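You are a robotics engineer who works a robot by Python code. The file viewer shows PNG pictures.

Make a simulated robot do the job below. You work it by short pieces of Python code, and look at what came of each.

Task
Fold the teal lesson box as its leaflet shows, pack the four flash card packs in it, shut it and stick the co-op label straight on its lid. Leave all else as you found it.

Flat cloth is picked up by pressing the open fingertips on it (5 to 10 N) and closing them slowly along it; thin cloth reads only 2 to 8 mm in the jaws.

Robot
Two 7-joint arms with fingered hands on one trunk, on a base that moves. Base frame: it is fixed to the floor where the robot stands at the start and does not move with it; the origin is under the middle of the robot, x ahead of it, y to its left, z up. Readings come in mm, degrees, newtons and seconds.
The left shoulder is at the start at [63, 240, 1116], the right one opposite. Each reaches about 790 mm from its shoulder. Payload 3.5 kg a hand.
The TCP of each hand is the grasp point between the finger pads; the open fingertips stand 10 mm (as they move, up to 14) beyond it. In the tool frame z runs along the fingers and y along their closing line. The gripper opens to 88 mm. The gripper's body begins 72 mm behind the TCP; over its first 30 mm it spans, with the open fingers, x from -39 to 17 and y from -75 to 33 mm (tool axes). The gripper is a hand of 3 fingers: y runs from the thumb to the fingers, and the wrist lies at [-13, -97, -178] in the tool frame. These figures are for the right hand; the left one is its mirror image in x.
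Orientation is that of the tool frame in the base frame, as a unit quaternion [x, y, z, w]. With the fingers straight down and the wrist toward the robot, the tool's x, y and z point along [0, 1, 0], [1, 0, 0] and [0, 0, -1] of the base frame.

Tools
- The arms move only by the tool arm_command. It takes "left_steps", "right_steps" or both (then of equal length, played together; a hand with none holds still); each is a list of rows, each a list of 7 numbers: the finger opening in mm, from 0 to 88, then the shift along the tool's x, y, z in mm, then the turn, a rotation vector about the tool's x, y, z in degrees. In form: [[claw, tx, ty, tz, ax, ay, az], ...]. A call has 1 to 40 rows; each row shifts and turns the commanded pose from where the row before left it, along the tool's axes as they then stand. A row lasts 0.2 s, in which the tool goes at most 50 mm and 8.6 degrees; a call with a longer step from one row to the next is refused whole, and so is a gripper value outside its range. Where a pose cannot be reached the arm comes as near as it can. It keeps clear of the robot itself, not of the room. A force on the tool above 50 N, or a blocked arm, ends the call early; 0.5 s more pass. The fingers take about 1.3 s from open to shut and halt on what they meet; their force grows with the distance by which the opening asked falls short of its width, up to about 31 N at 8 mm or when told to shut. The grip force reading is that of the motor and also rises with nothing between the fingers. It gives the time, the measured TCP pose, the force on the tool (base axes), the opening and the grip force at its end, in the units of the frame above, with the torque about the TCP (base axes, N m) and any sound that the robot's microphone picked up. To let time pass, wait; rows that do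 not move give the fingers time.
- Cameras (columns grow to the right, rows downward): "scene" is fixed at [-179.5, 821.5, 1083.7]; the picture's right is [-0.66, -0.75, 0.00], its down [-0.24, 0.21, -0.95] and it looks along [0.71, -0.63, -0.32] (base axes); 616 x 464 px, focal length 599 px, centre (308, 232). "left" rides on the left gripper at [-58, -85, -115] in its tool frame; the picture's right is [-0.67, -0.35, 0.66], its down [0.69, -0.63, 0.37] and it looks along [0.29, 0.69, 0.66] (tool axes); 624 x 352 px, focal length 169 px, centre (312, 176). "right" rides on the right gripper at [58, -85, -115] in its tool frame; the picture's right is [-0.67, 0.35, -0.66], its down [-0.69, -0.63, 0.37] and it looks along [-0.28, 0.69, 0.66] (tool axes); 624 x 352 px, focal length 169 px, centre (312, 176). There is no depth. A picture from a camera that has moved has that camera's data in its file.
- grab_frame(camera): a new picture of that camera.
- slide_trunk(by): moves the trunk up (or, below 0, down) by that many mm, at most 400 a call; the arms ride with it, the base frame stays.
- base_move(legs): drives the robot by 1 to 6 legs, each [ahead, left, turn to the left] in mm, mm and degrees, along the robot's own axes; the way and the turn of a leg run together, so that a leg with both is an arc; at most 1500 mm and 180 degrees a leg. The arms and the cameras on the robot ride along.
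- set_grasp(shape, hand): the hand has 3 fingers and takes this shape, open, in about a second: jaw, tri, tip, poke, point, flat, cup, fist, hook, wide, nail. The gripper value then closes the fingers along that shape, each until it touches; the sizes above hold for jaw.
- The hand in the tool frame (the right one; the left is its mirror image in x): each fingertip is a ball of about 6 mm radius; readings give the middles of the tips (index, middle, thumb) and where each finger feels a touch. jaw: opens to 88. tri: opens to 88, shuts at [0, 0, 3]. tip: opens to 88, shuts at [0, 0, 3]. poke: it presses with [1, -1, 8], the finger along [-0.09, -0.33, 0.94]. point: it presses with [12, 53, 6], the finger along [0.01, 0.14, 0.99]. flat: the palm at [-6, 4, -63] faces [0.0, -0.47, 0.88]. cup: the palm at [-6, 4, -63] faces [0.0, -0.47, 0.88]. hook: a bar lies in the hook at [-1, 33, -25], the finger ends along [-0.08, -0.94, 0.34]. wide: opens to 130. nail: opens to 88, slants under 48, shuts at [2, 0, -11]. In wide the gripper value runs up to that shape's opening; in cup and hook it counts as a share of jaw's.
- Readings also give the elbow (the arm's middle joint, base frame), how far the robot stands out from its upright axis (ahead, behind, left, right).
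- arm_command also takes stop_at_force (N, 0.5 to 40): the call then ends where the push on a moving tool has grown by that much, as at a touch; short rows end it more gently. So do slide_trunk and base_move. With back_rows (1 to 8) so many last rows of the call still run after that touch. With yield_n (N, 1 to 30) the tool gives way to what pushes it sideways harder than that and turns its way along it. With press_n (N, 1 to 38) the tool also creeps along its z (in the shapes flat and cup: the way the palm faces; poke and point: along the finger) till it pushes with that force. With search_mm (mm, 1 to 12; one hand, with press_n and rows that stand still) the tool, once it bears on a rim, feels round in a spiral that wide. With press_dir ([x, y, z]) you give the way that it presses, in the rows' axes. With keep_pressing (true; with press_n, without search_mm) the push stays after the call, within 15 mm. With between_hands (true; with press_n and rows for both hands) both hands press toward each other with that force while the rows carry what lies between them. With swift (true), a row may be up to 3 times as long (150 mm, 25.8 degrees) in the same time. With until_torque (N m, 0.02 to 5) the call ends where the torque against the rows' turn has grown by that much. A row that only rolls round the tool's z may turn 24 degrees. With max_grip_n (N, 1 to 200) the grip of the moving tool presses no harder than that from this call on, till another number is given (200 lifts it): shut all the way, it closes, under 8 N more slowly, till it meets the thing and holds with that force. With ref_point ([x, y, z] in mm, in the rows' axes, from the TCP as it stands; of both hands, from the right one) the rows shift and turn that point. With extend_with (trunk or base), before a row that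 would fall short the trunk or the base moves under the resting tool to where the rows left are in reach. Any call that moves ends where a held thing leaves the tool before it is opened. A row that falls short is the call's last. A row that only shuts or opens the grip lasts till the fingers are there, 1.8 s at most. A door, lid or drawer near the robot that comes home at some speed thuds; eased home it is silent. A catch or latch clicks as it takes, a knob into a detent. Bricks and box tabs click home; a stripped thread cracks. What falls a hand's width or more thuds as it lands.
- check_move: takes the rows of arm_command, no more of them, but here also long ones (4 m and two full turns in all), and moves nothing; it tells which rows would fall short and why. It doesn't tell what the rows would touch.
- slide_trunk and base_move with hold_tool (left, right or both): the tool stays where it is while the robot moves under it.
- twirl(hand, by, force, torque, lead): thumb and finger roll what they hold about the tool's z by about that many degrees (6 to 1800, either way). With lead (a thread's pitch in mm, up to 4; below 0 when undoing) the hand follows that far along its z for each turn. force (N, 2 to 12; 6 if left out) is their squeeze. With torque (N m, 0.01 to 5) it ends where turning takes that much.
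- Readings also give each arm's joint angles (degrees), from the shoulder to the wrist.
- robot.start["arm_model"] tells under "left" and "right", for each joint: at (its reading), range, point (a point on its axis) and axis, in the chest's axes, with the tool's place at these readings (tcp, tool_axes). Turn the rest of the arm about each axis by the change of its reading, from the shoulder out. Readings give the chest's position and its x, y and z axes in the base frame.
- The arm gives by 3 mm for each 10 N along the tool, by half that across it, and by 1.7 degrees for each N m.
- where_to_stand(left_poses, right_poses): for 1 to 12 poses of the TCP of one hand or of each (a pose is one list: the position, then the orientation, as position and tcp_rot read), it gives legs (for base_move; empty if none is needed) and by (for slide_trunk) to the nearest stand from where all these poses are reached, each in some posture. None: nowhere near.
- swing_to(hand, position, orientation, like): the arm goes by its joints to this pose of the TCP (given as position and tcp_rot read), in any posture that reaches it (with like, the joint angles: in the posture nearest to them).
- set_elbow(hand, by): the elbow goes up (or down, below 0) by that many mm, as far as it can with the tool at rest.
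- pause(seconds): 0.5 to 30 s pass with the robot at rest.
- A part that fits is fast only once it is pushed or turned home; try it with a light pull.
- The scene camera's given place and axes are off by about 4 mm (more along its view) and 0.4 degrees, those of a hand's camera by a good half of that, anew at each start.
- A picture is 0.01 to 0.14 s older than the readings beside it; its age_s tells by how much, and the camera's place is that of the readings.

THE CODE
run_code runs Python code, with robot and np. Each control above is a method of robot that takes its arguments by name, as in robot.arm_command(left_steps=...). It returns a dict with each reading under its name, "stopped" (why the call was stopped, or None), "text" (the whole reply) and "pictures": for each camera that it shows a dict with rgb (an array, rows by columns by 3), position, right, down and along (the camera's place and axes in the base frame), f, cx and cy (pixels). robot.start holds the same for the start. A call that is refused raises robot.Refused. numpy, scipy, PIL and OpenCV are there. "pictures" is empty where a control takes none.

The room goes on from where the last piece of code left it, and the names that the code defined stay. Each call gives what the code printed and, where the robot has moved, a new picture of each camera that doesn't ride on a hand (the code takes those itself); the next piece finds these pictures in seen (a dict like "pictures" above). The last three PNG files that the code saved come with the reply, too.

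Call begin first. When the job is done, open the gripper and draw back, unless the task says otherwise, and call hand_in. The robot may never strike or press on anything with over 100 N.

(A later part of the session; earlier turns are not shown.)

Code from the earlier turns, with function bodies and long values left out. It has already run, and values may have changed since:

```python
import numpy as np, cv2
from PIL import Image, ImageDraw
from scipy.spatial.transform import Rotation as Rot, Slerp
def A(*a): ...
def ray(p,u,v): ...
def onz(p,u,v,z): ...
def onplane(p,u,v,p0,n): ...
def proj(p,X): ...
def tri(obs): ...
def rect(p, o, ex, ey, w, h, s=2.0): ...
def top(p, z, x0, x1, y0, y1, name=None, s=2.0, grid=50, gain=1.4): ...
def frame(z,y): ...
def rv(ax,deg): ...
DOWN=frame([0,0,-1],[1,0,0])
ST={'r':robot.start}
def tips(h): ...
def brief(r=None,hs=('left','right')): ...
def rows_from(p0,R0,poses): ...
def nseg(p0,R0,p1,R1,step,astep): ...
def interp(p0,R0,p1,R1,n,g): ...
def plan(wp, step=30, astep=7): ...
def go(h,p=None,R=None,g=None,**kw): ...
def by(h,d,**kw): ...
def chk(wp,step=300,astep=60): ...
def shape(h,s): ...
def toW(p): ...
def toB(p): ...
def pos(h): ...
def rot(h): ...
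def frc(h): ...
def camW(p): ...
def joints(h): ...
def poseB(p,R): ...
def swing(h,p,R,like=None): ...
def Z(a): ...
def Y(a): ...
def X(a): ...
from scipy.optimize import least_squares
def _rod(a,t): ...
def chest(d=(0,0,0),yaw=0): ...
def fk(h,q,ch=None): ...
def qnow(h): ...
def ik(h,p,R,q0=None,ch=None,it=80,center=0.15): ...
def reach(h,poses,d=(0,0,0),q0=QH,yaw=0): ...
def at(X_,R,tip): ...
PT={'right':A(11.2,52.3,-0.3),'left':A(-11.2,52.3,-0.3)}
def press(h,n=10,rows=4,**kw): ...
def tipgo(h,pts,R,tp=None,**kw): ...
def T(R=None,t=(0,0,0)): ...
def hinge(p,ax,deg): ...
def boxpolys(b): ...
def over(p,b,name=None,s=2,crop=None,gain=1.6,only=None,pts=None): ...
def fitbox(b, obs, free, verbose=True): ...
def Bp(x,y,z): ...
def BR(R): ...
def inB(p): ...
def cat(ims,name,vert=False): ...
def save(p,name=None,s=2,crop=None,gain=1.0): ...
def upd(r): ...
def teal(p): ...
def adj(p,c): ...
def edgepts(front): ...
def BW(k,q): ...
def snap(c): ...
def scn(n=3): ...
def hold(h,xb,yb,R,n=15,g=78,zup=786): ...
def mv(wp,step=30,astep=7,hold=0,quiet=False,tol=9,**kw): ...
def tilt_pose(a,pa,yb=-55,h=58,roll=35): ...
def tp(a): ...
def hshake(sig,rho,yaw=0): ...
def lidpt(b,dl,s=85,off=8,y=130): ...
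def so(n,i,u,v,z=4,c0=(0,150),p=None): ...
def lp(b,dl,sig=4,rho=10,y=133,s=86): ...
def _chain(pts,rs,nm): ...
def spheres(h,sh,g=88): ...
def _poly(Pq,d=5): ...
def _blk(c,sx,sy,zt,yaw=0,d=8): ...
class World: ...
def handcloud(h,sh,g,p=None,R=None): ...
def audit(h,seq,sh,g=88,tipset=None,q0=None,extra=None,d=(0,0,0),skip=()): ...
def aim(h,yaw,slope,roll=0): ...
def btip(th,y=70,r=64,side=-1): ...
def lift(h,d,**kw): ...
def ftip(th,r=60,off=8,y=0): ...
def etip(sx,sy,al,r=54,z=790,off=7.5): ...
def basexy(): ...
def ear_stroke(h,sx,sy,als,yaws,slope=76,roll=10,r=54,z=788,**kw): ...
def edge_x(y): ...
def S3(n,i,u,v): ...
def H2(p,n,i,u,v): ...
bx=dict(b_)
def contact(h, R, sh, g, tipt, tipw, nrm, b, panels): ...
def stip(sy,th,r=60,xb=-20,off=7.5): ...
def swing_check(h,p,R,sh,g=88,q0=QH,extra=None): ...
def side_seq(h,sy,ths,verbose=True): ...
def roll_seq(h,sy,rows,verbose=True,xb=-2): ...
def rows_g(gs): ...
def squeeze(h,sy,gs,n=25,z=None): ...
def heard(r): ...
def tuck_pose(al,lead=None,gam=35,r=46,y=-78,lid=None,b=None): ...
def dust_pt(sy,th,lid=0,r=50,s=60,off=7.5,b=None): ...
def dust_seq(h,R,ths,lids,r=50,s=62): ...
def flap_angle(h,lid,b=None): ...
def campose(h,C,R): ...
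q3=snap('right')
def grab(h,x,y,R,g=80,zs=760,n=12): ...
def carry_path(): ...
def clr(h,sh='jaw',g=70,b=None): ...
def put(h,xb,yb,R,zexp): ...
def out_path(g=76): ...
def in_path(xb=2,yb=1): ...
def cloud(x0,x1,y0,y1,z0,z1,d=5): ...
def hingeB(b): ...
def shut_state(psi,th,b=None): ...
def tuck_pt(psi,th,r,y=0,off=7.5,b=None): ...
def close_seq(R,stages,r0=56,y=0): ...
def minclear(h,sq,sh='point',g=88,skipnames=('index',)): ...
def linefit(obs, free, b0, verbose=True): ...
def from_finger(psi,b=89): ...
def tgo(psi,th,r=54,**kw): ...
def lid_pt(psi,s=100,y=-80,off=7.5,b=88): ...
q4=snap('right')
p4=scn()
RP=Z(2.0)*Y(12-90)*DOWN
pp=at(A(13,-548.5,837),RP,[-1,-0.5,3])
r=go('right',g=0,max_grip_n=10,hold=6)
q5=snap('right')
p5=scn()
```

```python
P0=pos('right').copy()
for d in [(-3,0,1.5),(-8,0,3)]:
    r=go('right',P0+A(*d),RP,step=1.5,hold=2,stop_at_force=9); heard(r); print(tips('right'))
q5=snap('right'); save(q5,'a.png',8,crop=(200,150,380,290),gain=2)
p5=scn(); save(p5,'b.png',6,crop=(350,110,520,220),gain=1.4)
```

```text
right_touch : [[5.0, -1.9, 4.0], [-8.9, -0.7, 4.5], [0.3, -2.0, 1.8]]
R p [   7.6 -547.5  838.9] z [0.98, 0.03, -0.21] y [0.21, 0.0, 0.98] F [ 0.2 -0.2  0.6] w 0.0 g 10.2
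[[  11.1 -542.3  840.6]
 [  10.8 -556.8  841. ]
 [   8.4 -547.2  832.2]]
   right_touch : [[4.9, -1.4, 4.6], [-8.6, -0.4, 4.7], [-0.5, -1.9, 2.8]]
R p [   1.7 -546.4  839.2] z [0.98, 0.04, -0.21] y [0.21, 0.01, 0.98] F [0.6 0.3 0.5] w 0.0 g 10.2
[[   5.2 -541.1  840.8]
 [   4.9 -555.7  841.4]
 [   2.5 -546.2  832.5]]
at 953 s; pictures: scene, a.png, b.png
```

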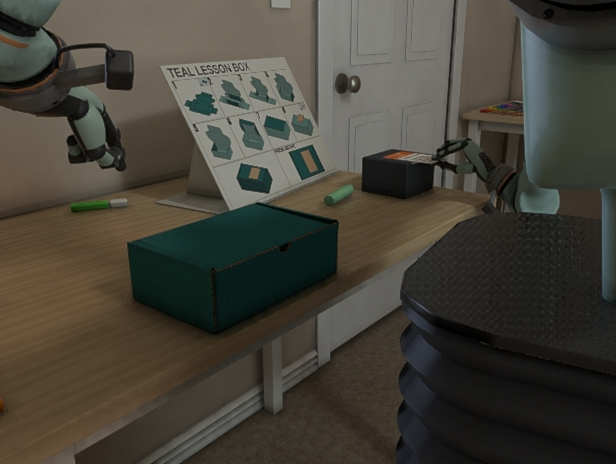

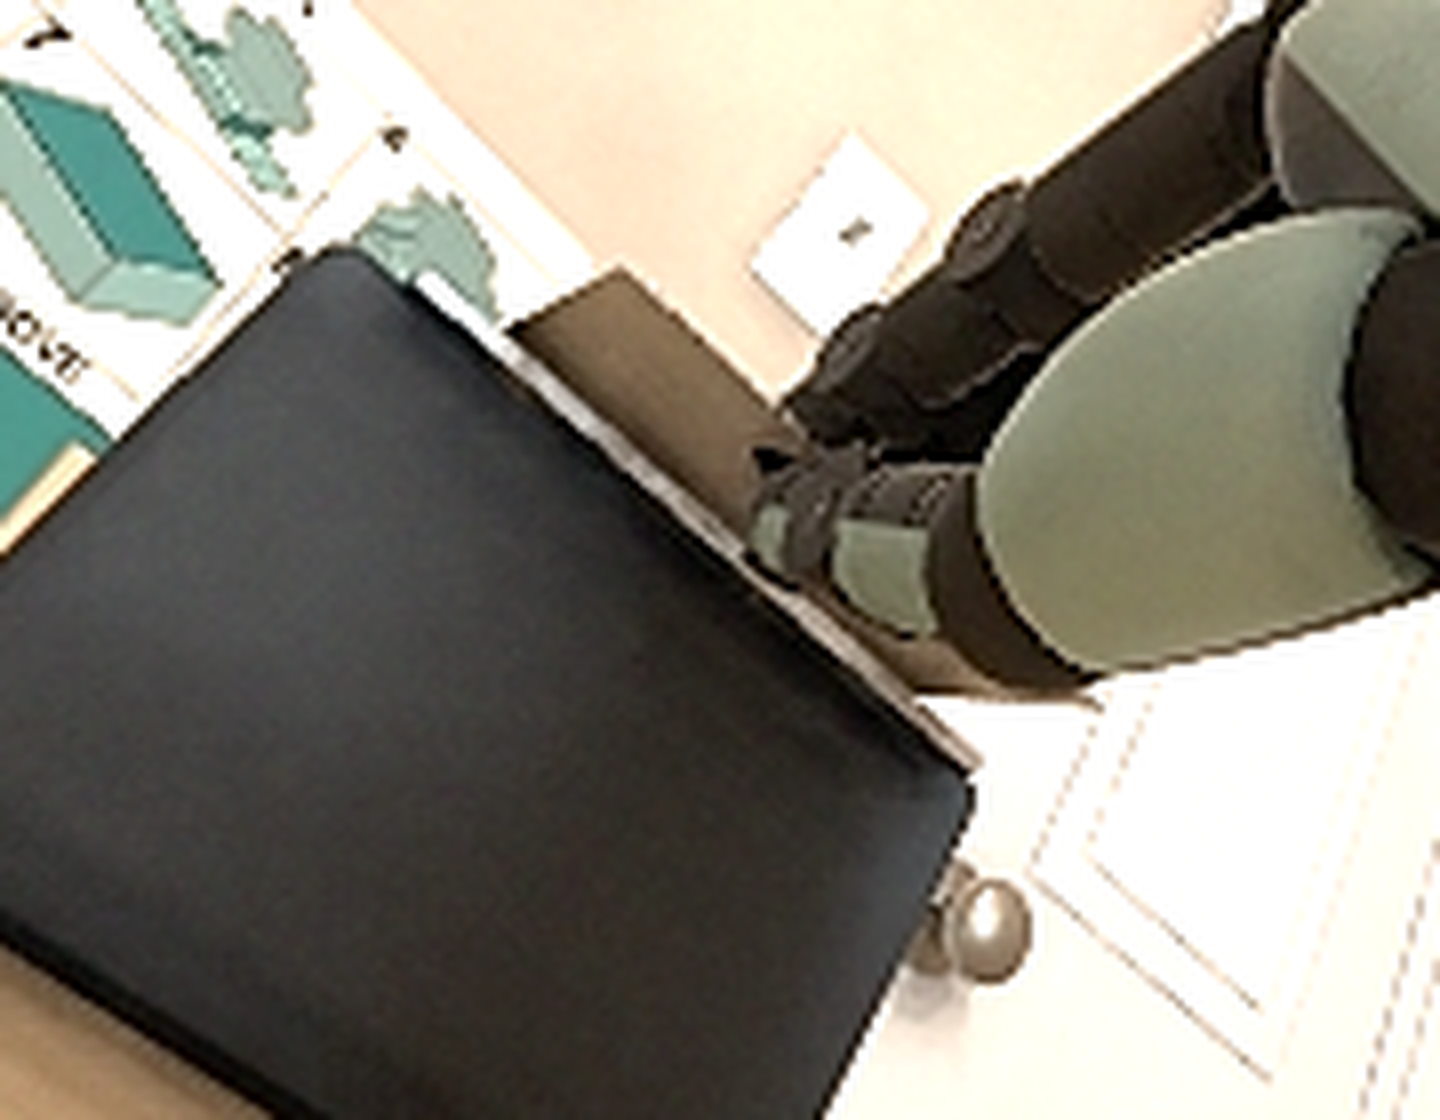

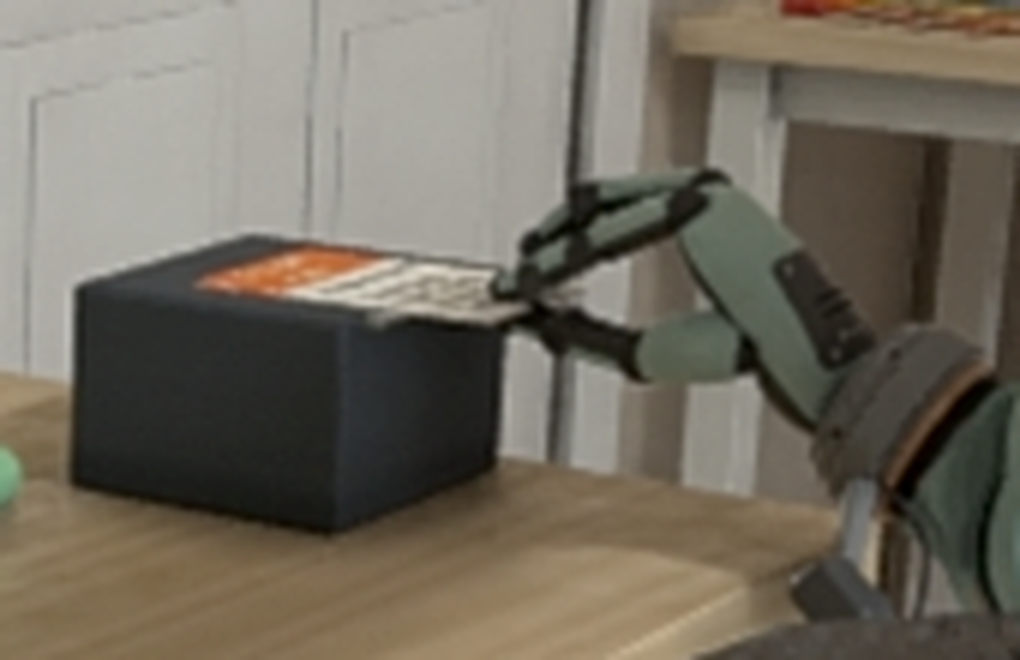

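```python
r=go('right',P0+A(-20,0,25),RP,step=4,hold=1,stop_at_force=9); heard(r)
pa_=scn()
r=go('right',P0+A(-30,0,60),RP,step=6,hold=3); heard(r); print(tips('right'))
q5=snap('right'); save(q5,'a.png',6,crop=(150,130,380,320),gain=2)
p5=scn(); 
Image.fromarray(np.vstack([np.array(save(p,None,6,crop=(350,100,520,200),gain=1.4)) for p in (pa_,p5)])).save('b.png')
```

```text
right_touch : [[5.1, -0.9, 3.0], [-9.1, -2.6, 2.9], [0.4, -2.1, 1.9]]
R p [ -10.  -546.3  865.3] z [0.98, 0.04, -0.21] y [0.21, 0.01, 0.98] F [ 0.8 -0.4 -1.1] w 0.0 g 9.7
   right_touch : [[4.8, -1.7, 2.7], [-8.8, -1.8, 2.7], [1.5, -2.3, 1.9]]
R p [ -18.4 -548.2  897. ] z [0.98, 0.03, -0.21] y [0.21, 0.0, 0.98] F [-0.2  0.1 -1.1] w 0.0 g 9.8
[[ -14.8 -543.   898.7]
 [ -14.3 -557.4  898.6]
 [ -17.7 -547.   890.3]]
at 957 s; pictures: scene, a.png, b.png
```

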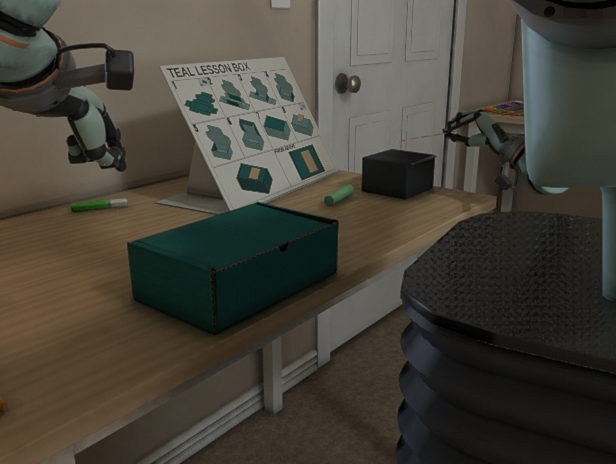

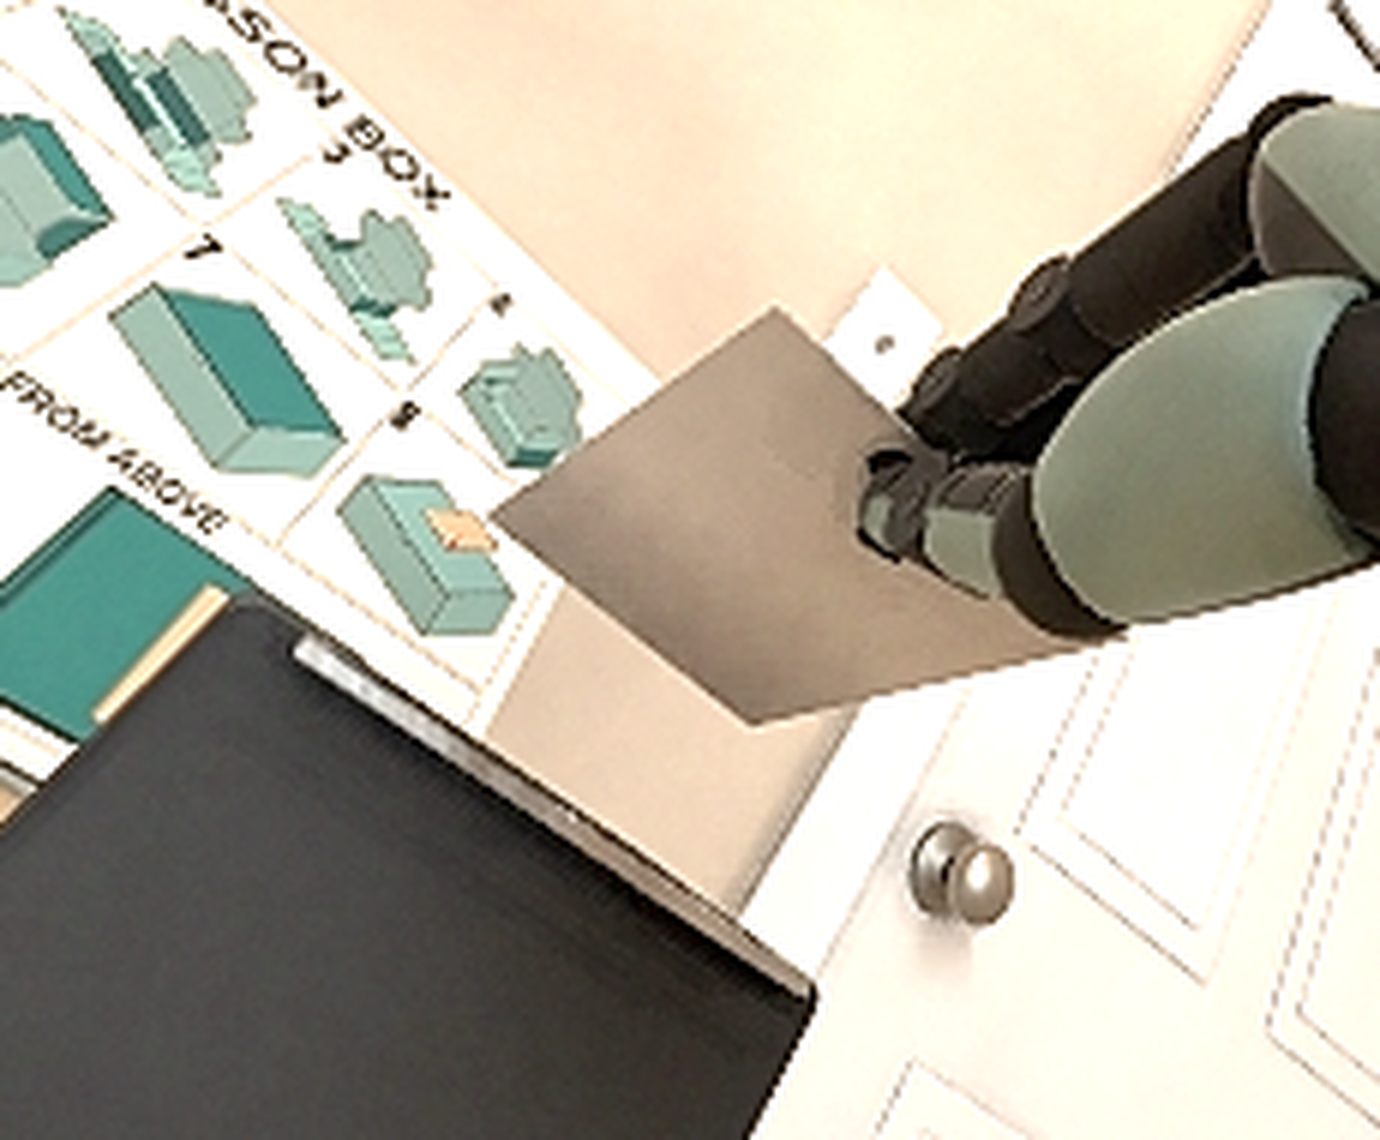

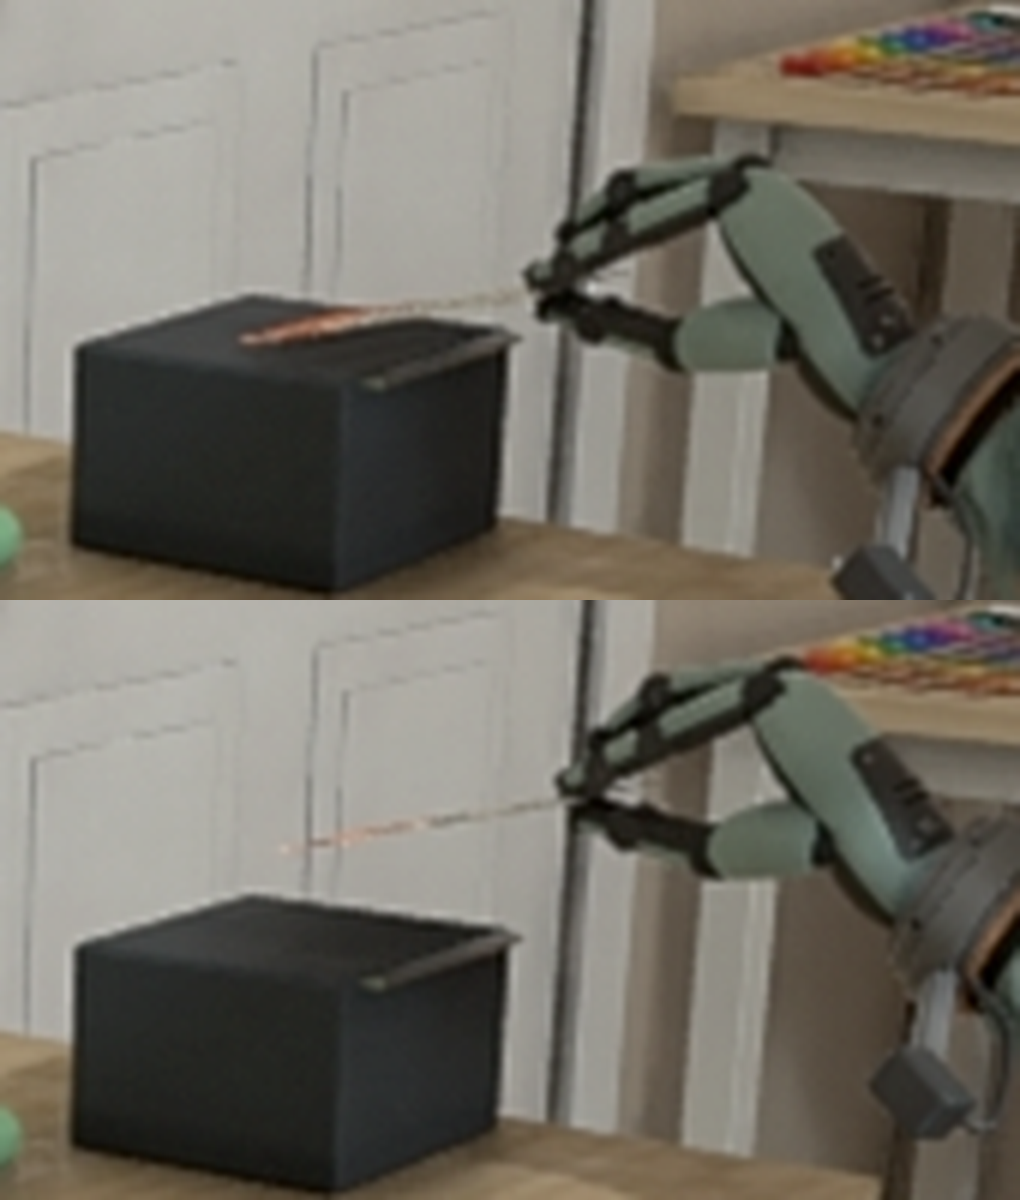

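```python
LW,LL=76.,114.
def lab_corners(p,R):  # label frame: x across (left +), z along (far +), y up; origin at the centre
    return p+R.apply([[LW/2,0,-LL/2],[LW/2,0,LL/2],[-LW/2,0,LL/2],[-LW/2,0,-LL/2]])
def fit_label(q,uv,x0=None):
    Rt=rot('right'); pt=pos('right')
    def res(x):
        Rl=Rot.from_rotvec(np.radians(x[3:])); Cn=pt+Rt.apply(lab_corners(x[:3],Rl))
        out=[proj(q,Cn[i])-A(u,v) for i,u,v in uv]
        return np.r_[np.concatenate(out),0.5*(A(0,-1.6,2.8)-x[:3])@Rl.apply([0,1,0])]
    o=least_squares(res,[0,-7,49,7,0,0] if x0 is None else x0); print(np.round(o.x,2),'res',np.round(o.fun,2)); return o.x
LP=fit_label(q5,[(0,150+778/6,130+305/6),(1,150+489/6,130+513/6),(2,150+755/6,130+727/6)])
Cn=pos('right')+rot('right').apply(lab_corners(LP[:3],Rot.from_rotvec(np.radians(LP[3:])))); print(Cn)
print((proj(p5,Cn)-[350,100])*6+[0,600], (proj(q5,Cn[3])-[150,130])*6)
print(ST['r']['stands out'])
```

```text
[-2.2 -4.4 51.7  2.5 -1.3  1.7] res [ 0.1 -0.1  0.3  0.4 -0.4 -0.3  0.3]
[[ -23.9 -511.4  897.2]
 [  86.5 -510.6  868.7]
 [  86.5 -586.6  866.9]
 [ -23.9 -587.3  895.3]]
[[546.6 810.8]
 [250.9 860.4]
 [368.1 836.5]
 [657.8 787.7]] [1123.6  632.4]
[480.0, 250.0, 530.0, 659.0]
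at 957 s; pictures: none, as the robot has not moved
```

```python
wp=[(A(-20,-500,930),RP),(A(0,-380,940),RP)]
chk({'right':wp}); audit('right',[(p,R,bx) for p,R in wp],'jaw',0,q0=qnow('right'))
mv({'right':[(p,R,0) for p,R in wp]},step=20,quiet=True); print(qnow('right'))
b0,h0=basexy(); d=rv([0,0,1],-h0).apply([-600-b0[0],45-b0[1],0]); print(d)
r=upd(robot.base_move(legs=[[float(d[0]),float(d[1]),0],[0,0,float(-h0)]])); print(basexy(),r['stopped']); brief()
q6=snap('right'); save(q6,'a.png',6,crop=(150,130,380,320),gain=1.6)
```

```text
every row is in reach
right fingertips at the last pose, as now bent (base frame): [[517.0, 7.0, 941.0], [519.0, -7.0, 941.0], [515.0, 3.0, 934.0]]
[ -20 -500  930] q [-12  90 -43  95  62 106 -40] err 0 0 elbz 1125 (71.0, 'thumb', 'label')
[   0 -380  940] q [-16  74 -22 112  67  82 -55] err 0 0 elbz 1058 (100.0, 'cam', 'table')
[ 40.9  93.3 -98.2 116.3  62.7 125.  -71.5]
[-93.2  71.4   0. ]
(array([-603.2,   49.1]), 0.4) None
   right_touch : [[4.8, -1.4, 2.3], [-9.8, -2.1, 2.7], [1.1, -1.7, 2.7]]
L p [-155.5  223.1  951. ] z [0.06, -0.16, -0.99] y [0.56, -0.81, 0.17] F [-0.5 -0.1 -0.3] w 80.7 g 0.1
R p [-188.9 -407.3  939.5] z [0.97, -0.15, -0.21] y [0.21, -0.03, 0.98] F [-0.3 -0.6 -0.3] w 0.0 g 9.8
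at 961 s; pictures: scene, a.png
```

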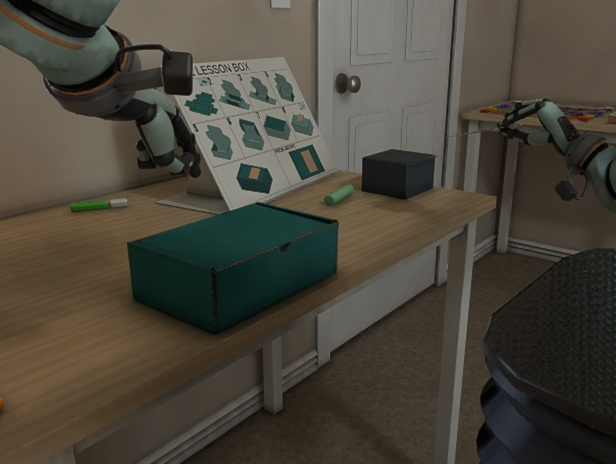

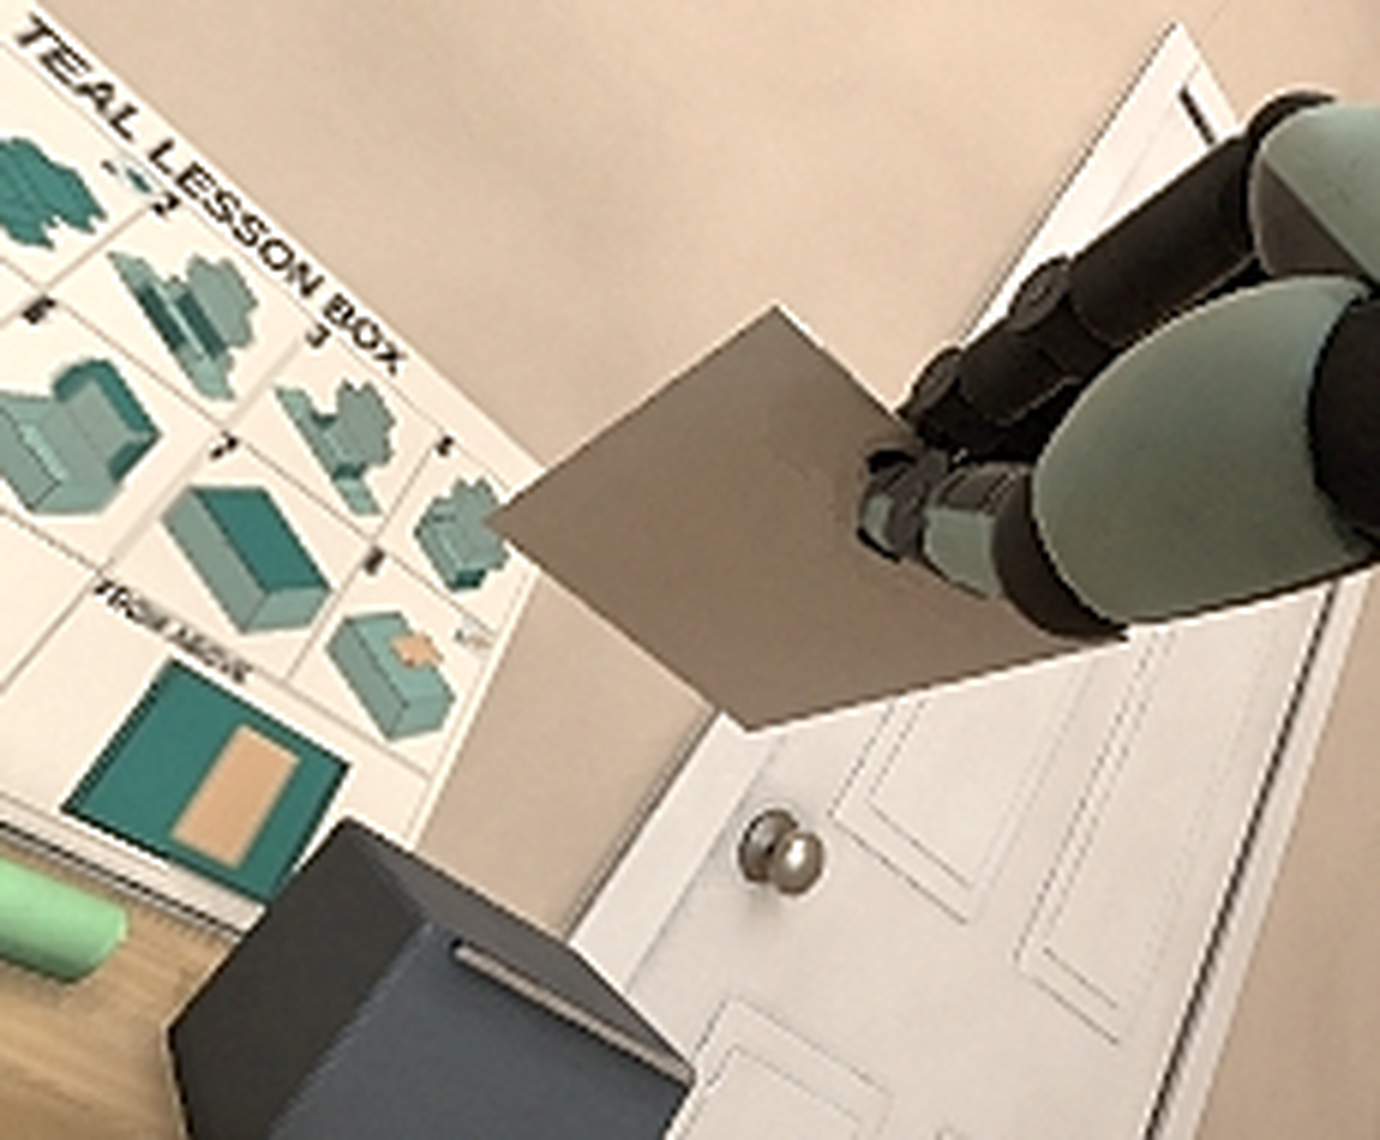

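```python
RLv=aim('left',-70,80,0); plv=campose('left',[-50,130,1040],RLv); print(plv)
RP2=Z(2)*Y(13-90)*DOWN
chk({'left':[(plv,RLv)],'right':[(A(-70,-230,935),RP2)]})
chk({'right':[(A(-70,-230,935),RP2),(A(-68,0,915),RP2),(A(-68,0,870),RP2)]})
mv({'left':[(plv,RLv,88)],'right':[(A(-70,-230,935),RP2,0)]},step=35,hold=1); print(qnow('right'),qnow('left'))
q7=snap('left'); top(q7,838,-130,90,-120,170,'a.png',s=4,grid=20,gain=1.8)
p7=scn(); over(p7,bx,'b.png',5,crop=(120,180,350,340),gain=2,only=['lid','f','sl','sr'])
```

```text
[ 42.6  55.6 941.5]
every row is in reach
left fingertips at the last pose, as now bent (base frame): [[513.0, 387.0, 951.0], [498.0, 454.0, 988.0], [496.0, 412.0, 969.0]]
right fingertips at the last pose, as now bent (base frame): [[428.0, 144.0, 937.0], [431.0, 130.0, 937.0], [426.0, 140.0, 929.0]]
every row is in reach
right fingertips at the last pose, as now bent (base frame): [[399.0, 372.0, 871.0], [402.0, 358.0, 871.0], [397.0, 368.0, 864.0]]
   right_touch : [[4.9, -1.1, 3.1], [-9.3, -2.2, 2.6], [1.3, -2.1, 2.6]]
L p [ 43.5  54.8 945.6] z [0.07, -0.16, -0.99] y [0.37, -0.91, 0.17] F [0.4 0.1 0.1] w 80.7 g 0.0
R p [ -70.7 -231.2  934.9] z [0.97, 0.04, -0.22] y [0.22, 0.01, 0.98] F [-0.2  1.   0. ] w 0.0 g 10.0
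   off left [ 0.9 -0.8  4.1] 0.2
[ 55.4  68.9 -94.6 109.8  78.8 106.7 -77.7] [ 93.1  33.  -85.6  54.  143.  -47.4 -34.4]
at 964 s; pictures: scene, a.png, b.png
```

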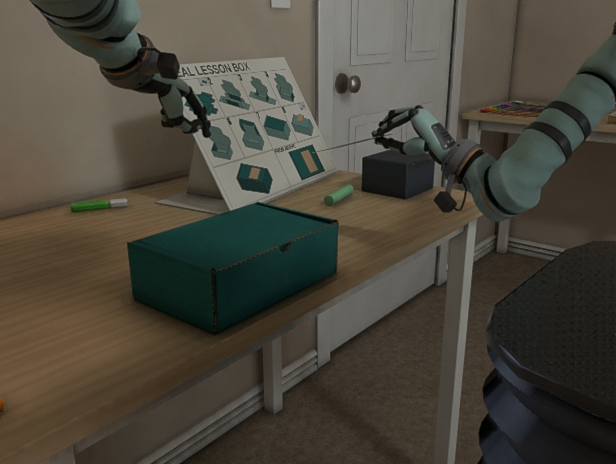

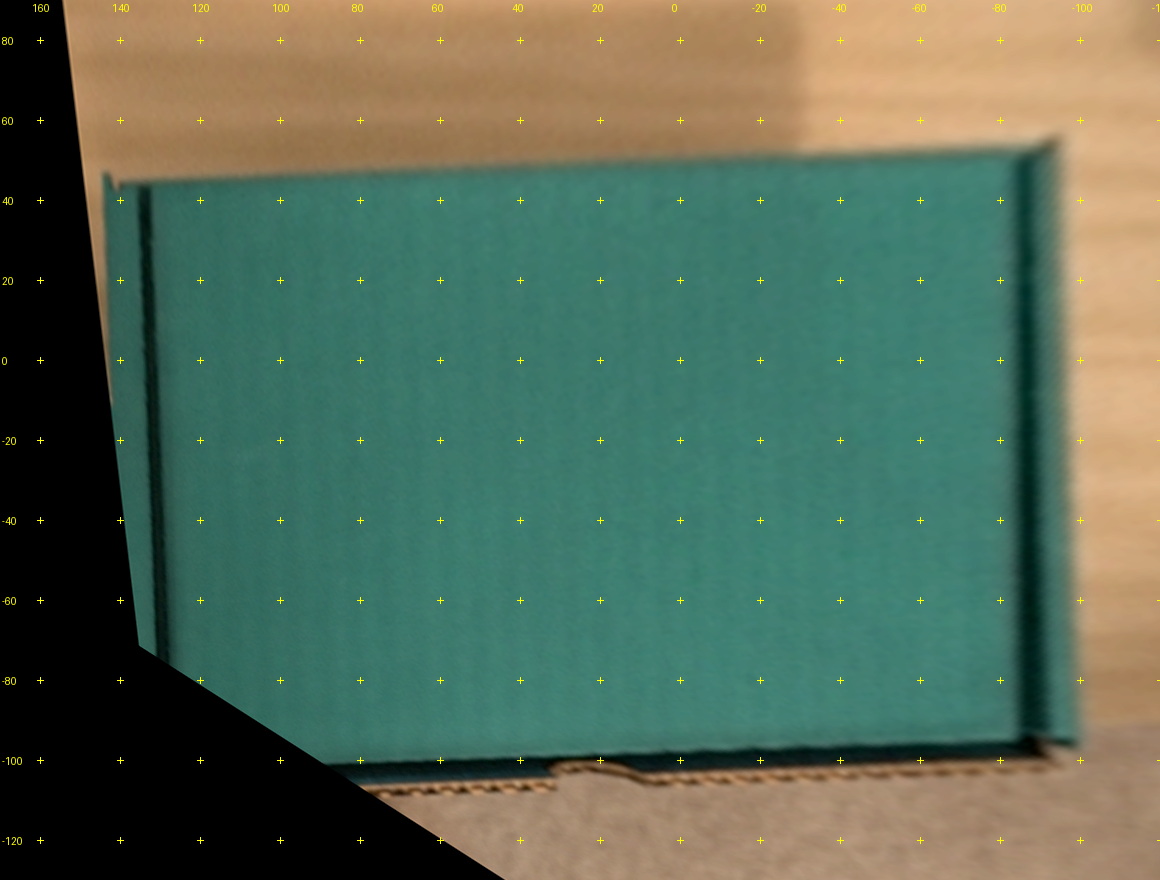

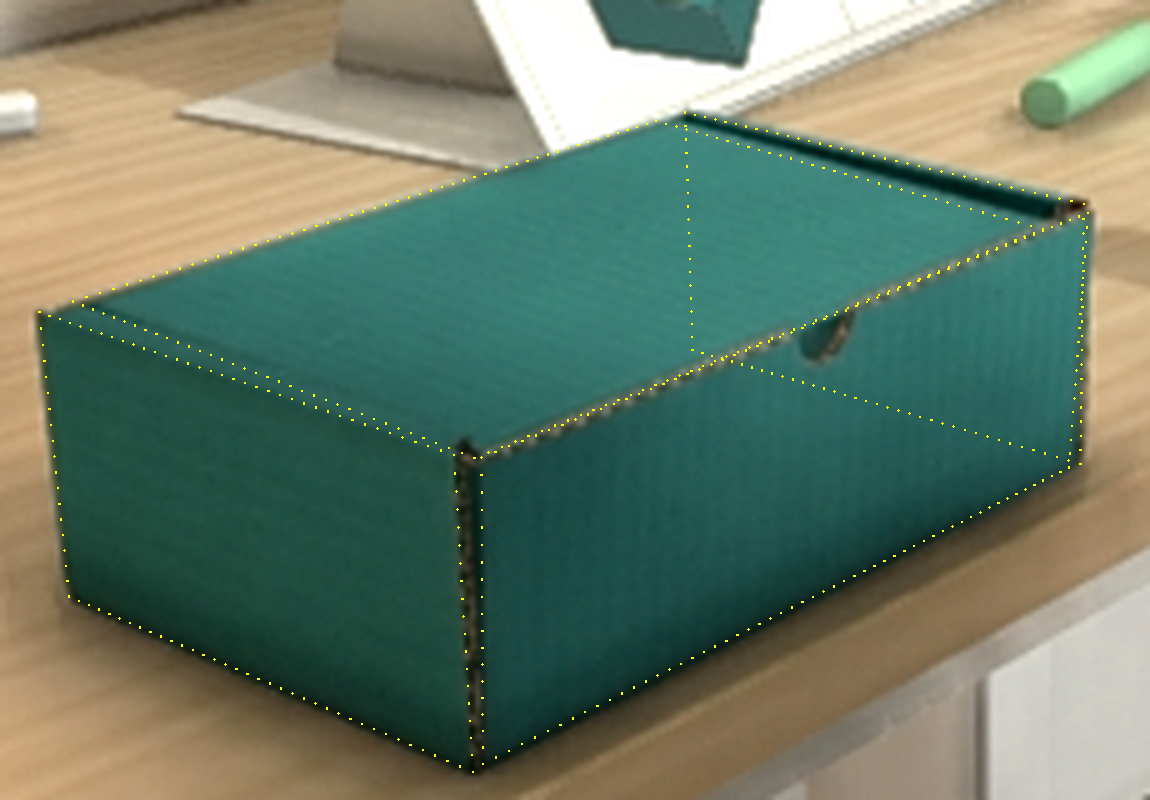

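```python
bx.update(x=-26.5,y=22.4,yaw=2.2,b=89,lid=92.5)
q8=snap('right'); save(q8,'a.png',8,crop=(210,165,350,270),gain=1.6)
FAR=A(30.8,4.1,839.6)
def tool_for(gam,dz=0,LP_=None,far=None):
    LP_=LP if LP_ is None else LP_; far=FAR if far is None else far
    Rl=Z(2.2)*Y(gam-90)*DOWN; c=far+A(0,0,dz)-Rl.apply([0,0,LL/2])
    Rt=Rl*Rot.from_rotvec(np.radians(LP_[3:])).inv(); return c-Rt.apply(LP_[:3]),Rt
LP=fit_label(q6|{}, [(0,150+778/6,130+305/6),(1,150+486/6,130+521/6),(2,150+749/6,130+735/6)]) if False else LP
for gam in (13,15,17,19):
    p,R=tool_for(gam); print(gam,p,minclear('right',[(p,R,bx)],'jaw',0,('thumb',)),minclear('right',[(p+R.apply([0,3,0]),R,bx)],'jaw',6,('thumb',)), World(bx).clear('right',p,R,'jaw',0))
```

```text
13 [-74.7   1.2 866.1] ['28i/-4'] ['34i/-3'] (-3.0, 'thumb', 'f')
15 [-73.8   1.3 869.8] ['32i/0'] ['37i/1'] (1.0, 'thumb', 'f')
17 [-72.6   1.3 873.4] ['35i/4'] ['41i/6'] (6.0, 'thumb', 'f')
19 [-71.4   1.4 877. ] ['38i/9'] ['44i/10'] (11.0, 'thumb', 'f')
at 964 s; pictures: a.png
```

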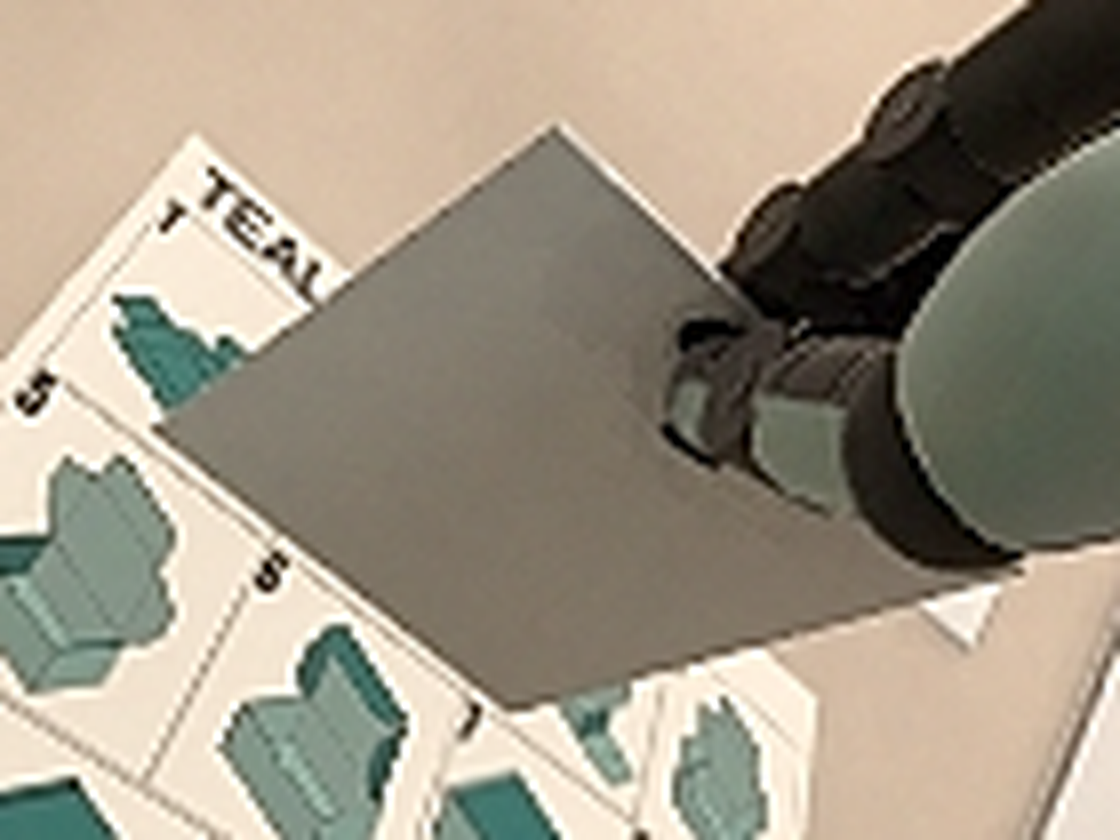

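```python
def lab_uv(pts,s=8,o=(210,165)): return [(i,o[0]+u/s,o[1]+v/s) for i,(u,v) in enumerate(pts)]
LP=fit_label(q8,lab_uv([(557,123),(152,427),(505,715),(1027,570)]))
pT,RT=tool_for(19,dz=25); print(pT,RT.as_matrix()[:,2])
LPin=aim('left',-80,75,0)
pl_up=at(A(16,4,925),LPin,PT['left'])
chk({'left':[(pl_up,LPin),(pl_up-A(0,0,75),LPin)]})
mv({'left':[(pl_up+A(0,10,30),LPin,88)],'right':[(pT+A(0,-90,20),RT,0)]},step=35,quiet=True)
go('right',pT,RT,step=20,hold=2)
q9=snap('right'); save(q9,'a.png',8,crop=(210,165,350,270),gain=1.6)
Cn=pos('right')+rot('right').apply(lab_corners(LP[:3],Rot.from_rotvec(np.radians(LP[3:])))); print(Cn)
q10=snap('left'); over(q10,bx,'b.png',4,crop=(240,80,560,352),gain=1.6,only=['lid'],pts=Cn)
p9=scn(); over(p9,bx,'c.png',5,crop=(160,130,400,290),gain=1.8,only=['lid'],pts=Cn)
```

```text
[-3.3 -6.2 50.5  4.8 -1.3  2.1] res [ 0.2 -0.1 -0.2  0.1  0.4 -0.  -0.4  0.   0.2]
[-70.6   2.6 901.5] [ 1.   0.1 -0.2]
every row is in reach
left fingertips at the last pose, as now bent (base frame): [[477.0, 384.0, 846.0], [472.0, 455.0, 877.0], [463.0, 412.0, 862.0]]
   right_touch : [[5.2, -1.8, 3.3], [-9.3, -1.8, 2.4], [0.9, -1.9, 3.8]]
R p [-66.7  -1.4 898. ] z [0.97, 0.06, -0.25] y [0.25, 0.05, 0.97] F [ 0.2  0.1 -0.2] w 0.0 g 10.5
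   off right [ 3.9 -3.9 -3.5] 0.6
[[-74.4  34.  898.1]
 [ 33.   37.8 860.1]
 [ 35.8 -38.1 860.6]
 [-71.6 -41.9 898.6]]
at 969 s; pictures: scene, a.png, b.png, c.png
```

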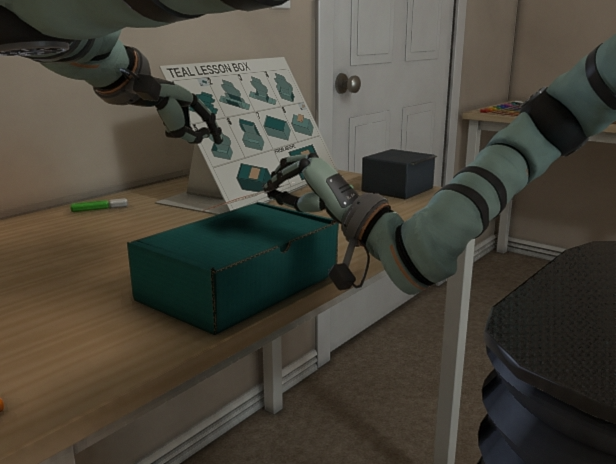

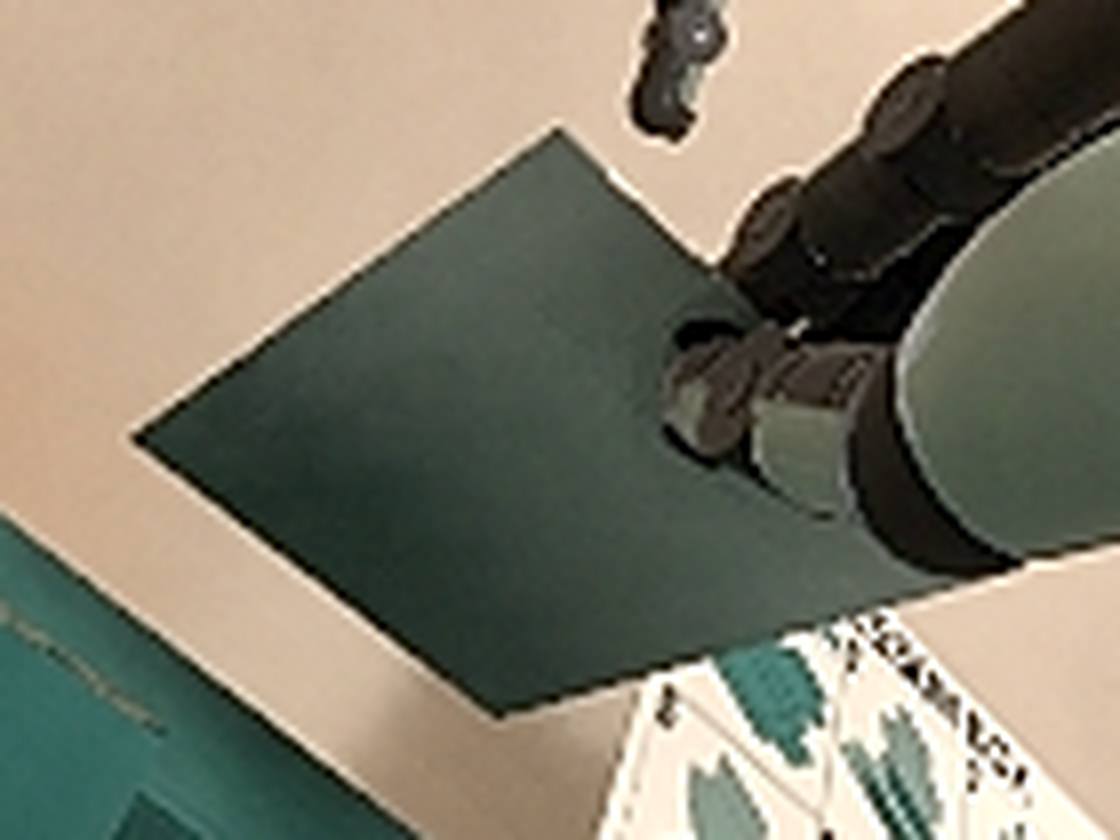

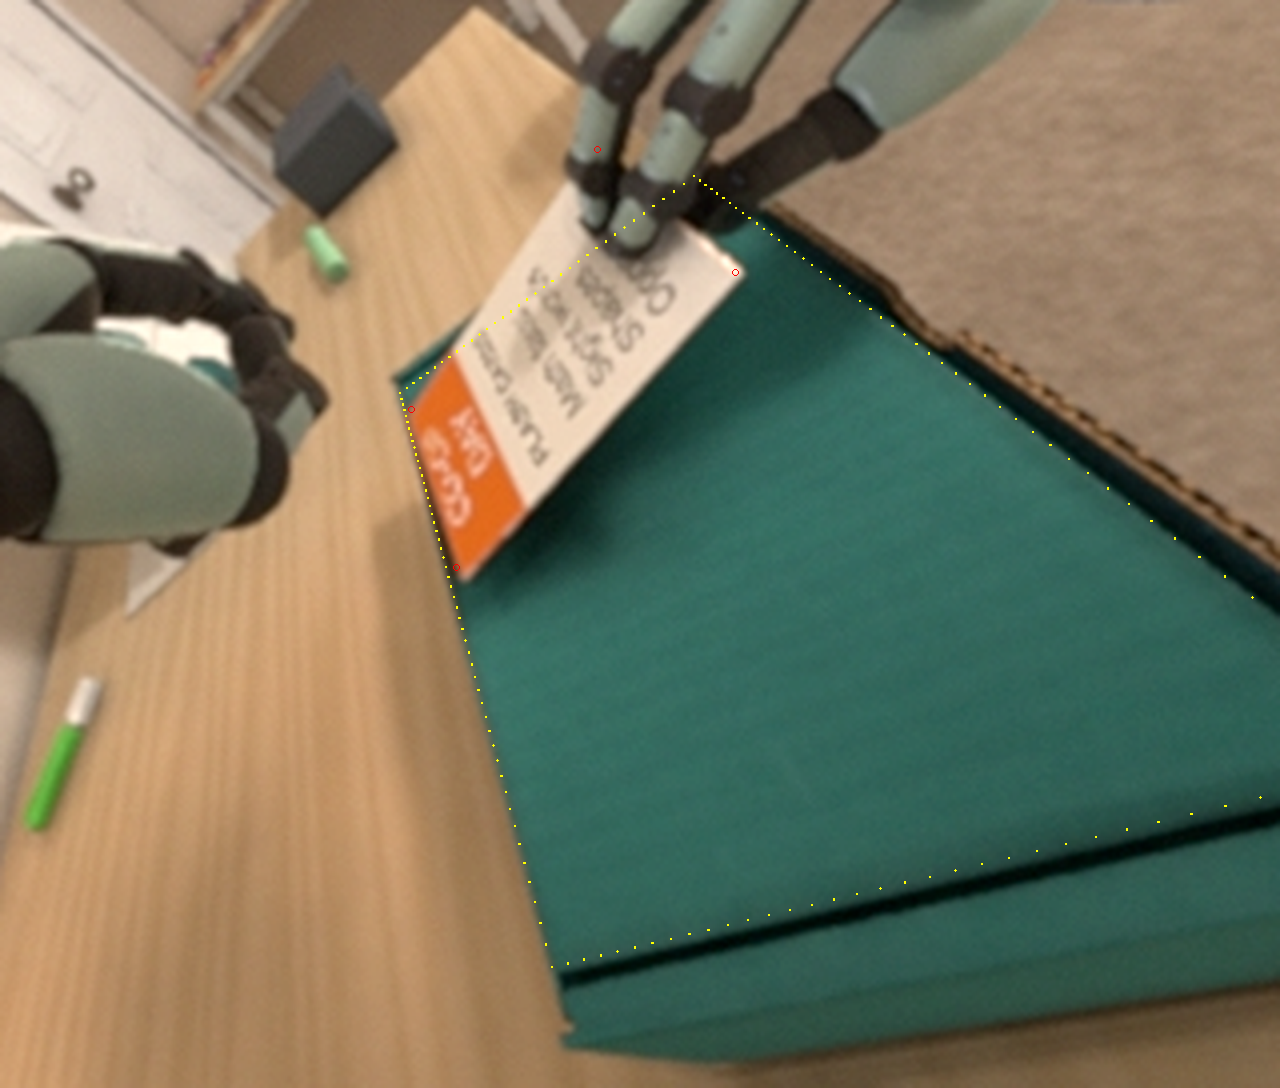

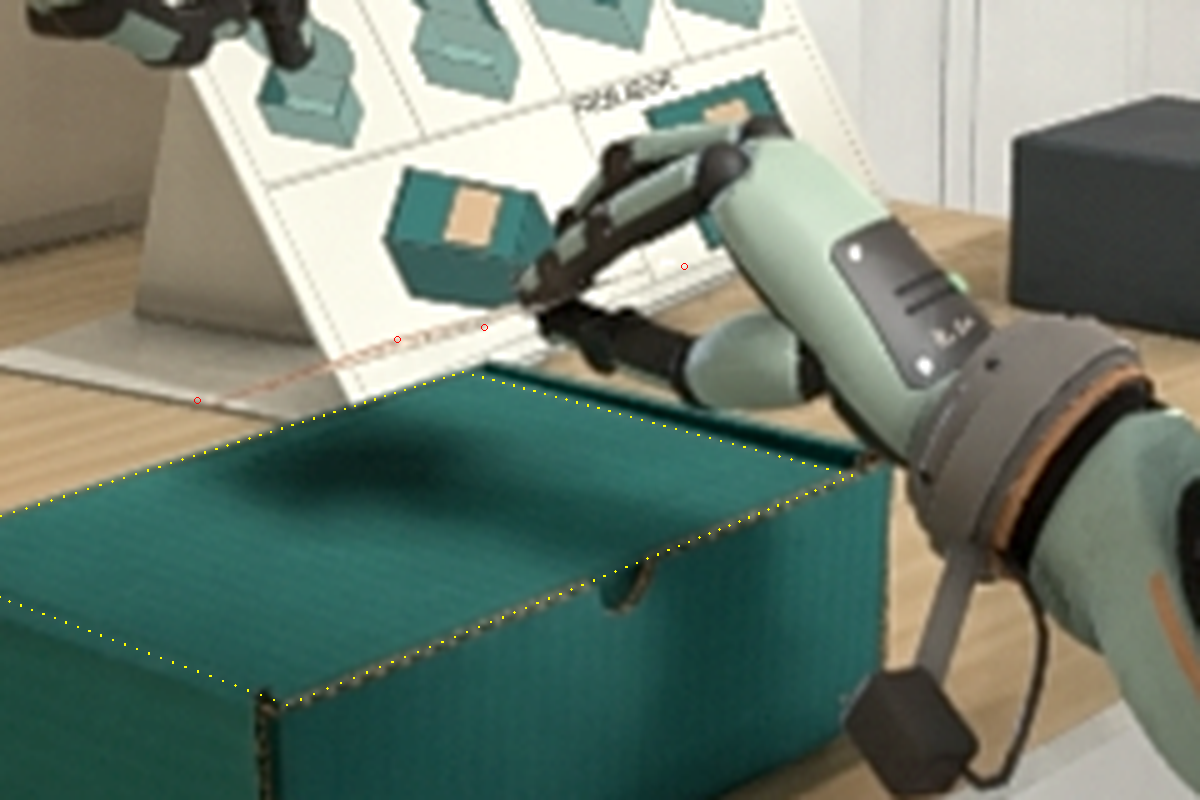

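```python
def labinfo(LP_):
    Rl=rot('right')*Rot.from_rotvec(np.radians(LP_[3:])); Cn=pos('right')+rot('right').apply(lab_corners(LP_[:3],Rot.from_rotvec(np.radians(LP_[3:]))))
    ex=Cn[1]-Cn[2]; ez=Cn[1]-Cn[0]
    print('far mid',(Cn[1]+Cn[2])/2,'edge yaw %.1f roll %.1f pitch %.1f'%(np.degrees(np.arctan2(-ex[0],ex[1])),np.degrees(np.arcsin(ex[2]/LW)),np.degrees(np.arcsin(-ez[2]/LL)))); return Cn
LP=fit_label(q9,lab_uv([(558,126),(130,438),(497,718)])); labinfo(LP)
pT,RT=tool_for(17.5,dz=7)
go('right',pT,RT,step=10,hold=1,quiet=True); err=pos('right')-pT; print(err, np.degrees((rot('right')*RT.inv()).as_rotvec()))
q9=snap('right'); save(q9,'a.png',8,crop=(210,165,350,270),gain=1.6)
Cn=labinfo(LP)
q10=snap('left'); over(q10,bx,'b.png',5,crop=(300,100,500,280),gain=1.6,only=['lid'],pts=Cn)
```

```text
[-0.4 -7.3 51.7  6.4 -0.4  0.5] res [ 0.  -0.1  0.2  0.2 -0.2 -0.1  0.1]
far mid [ 34.6   3.5 857.4] edge yaw 3.5 roll -1.7 pitch 21.0
[-2.   1.7  0.9] [ 0.2 -0.3  0.3]
far mid [ 29.    6.5 848. ] edge yaw 2.5 roll 0.2 pitch 17.2
at 970 s; pictures: scene, a.png, b.png
```

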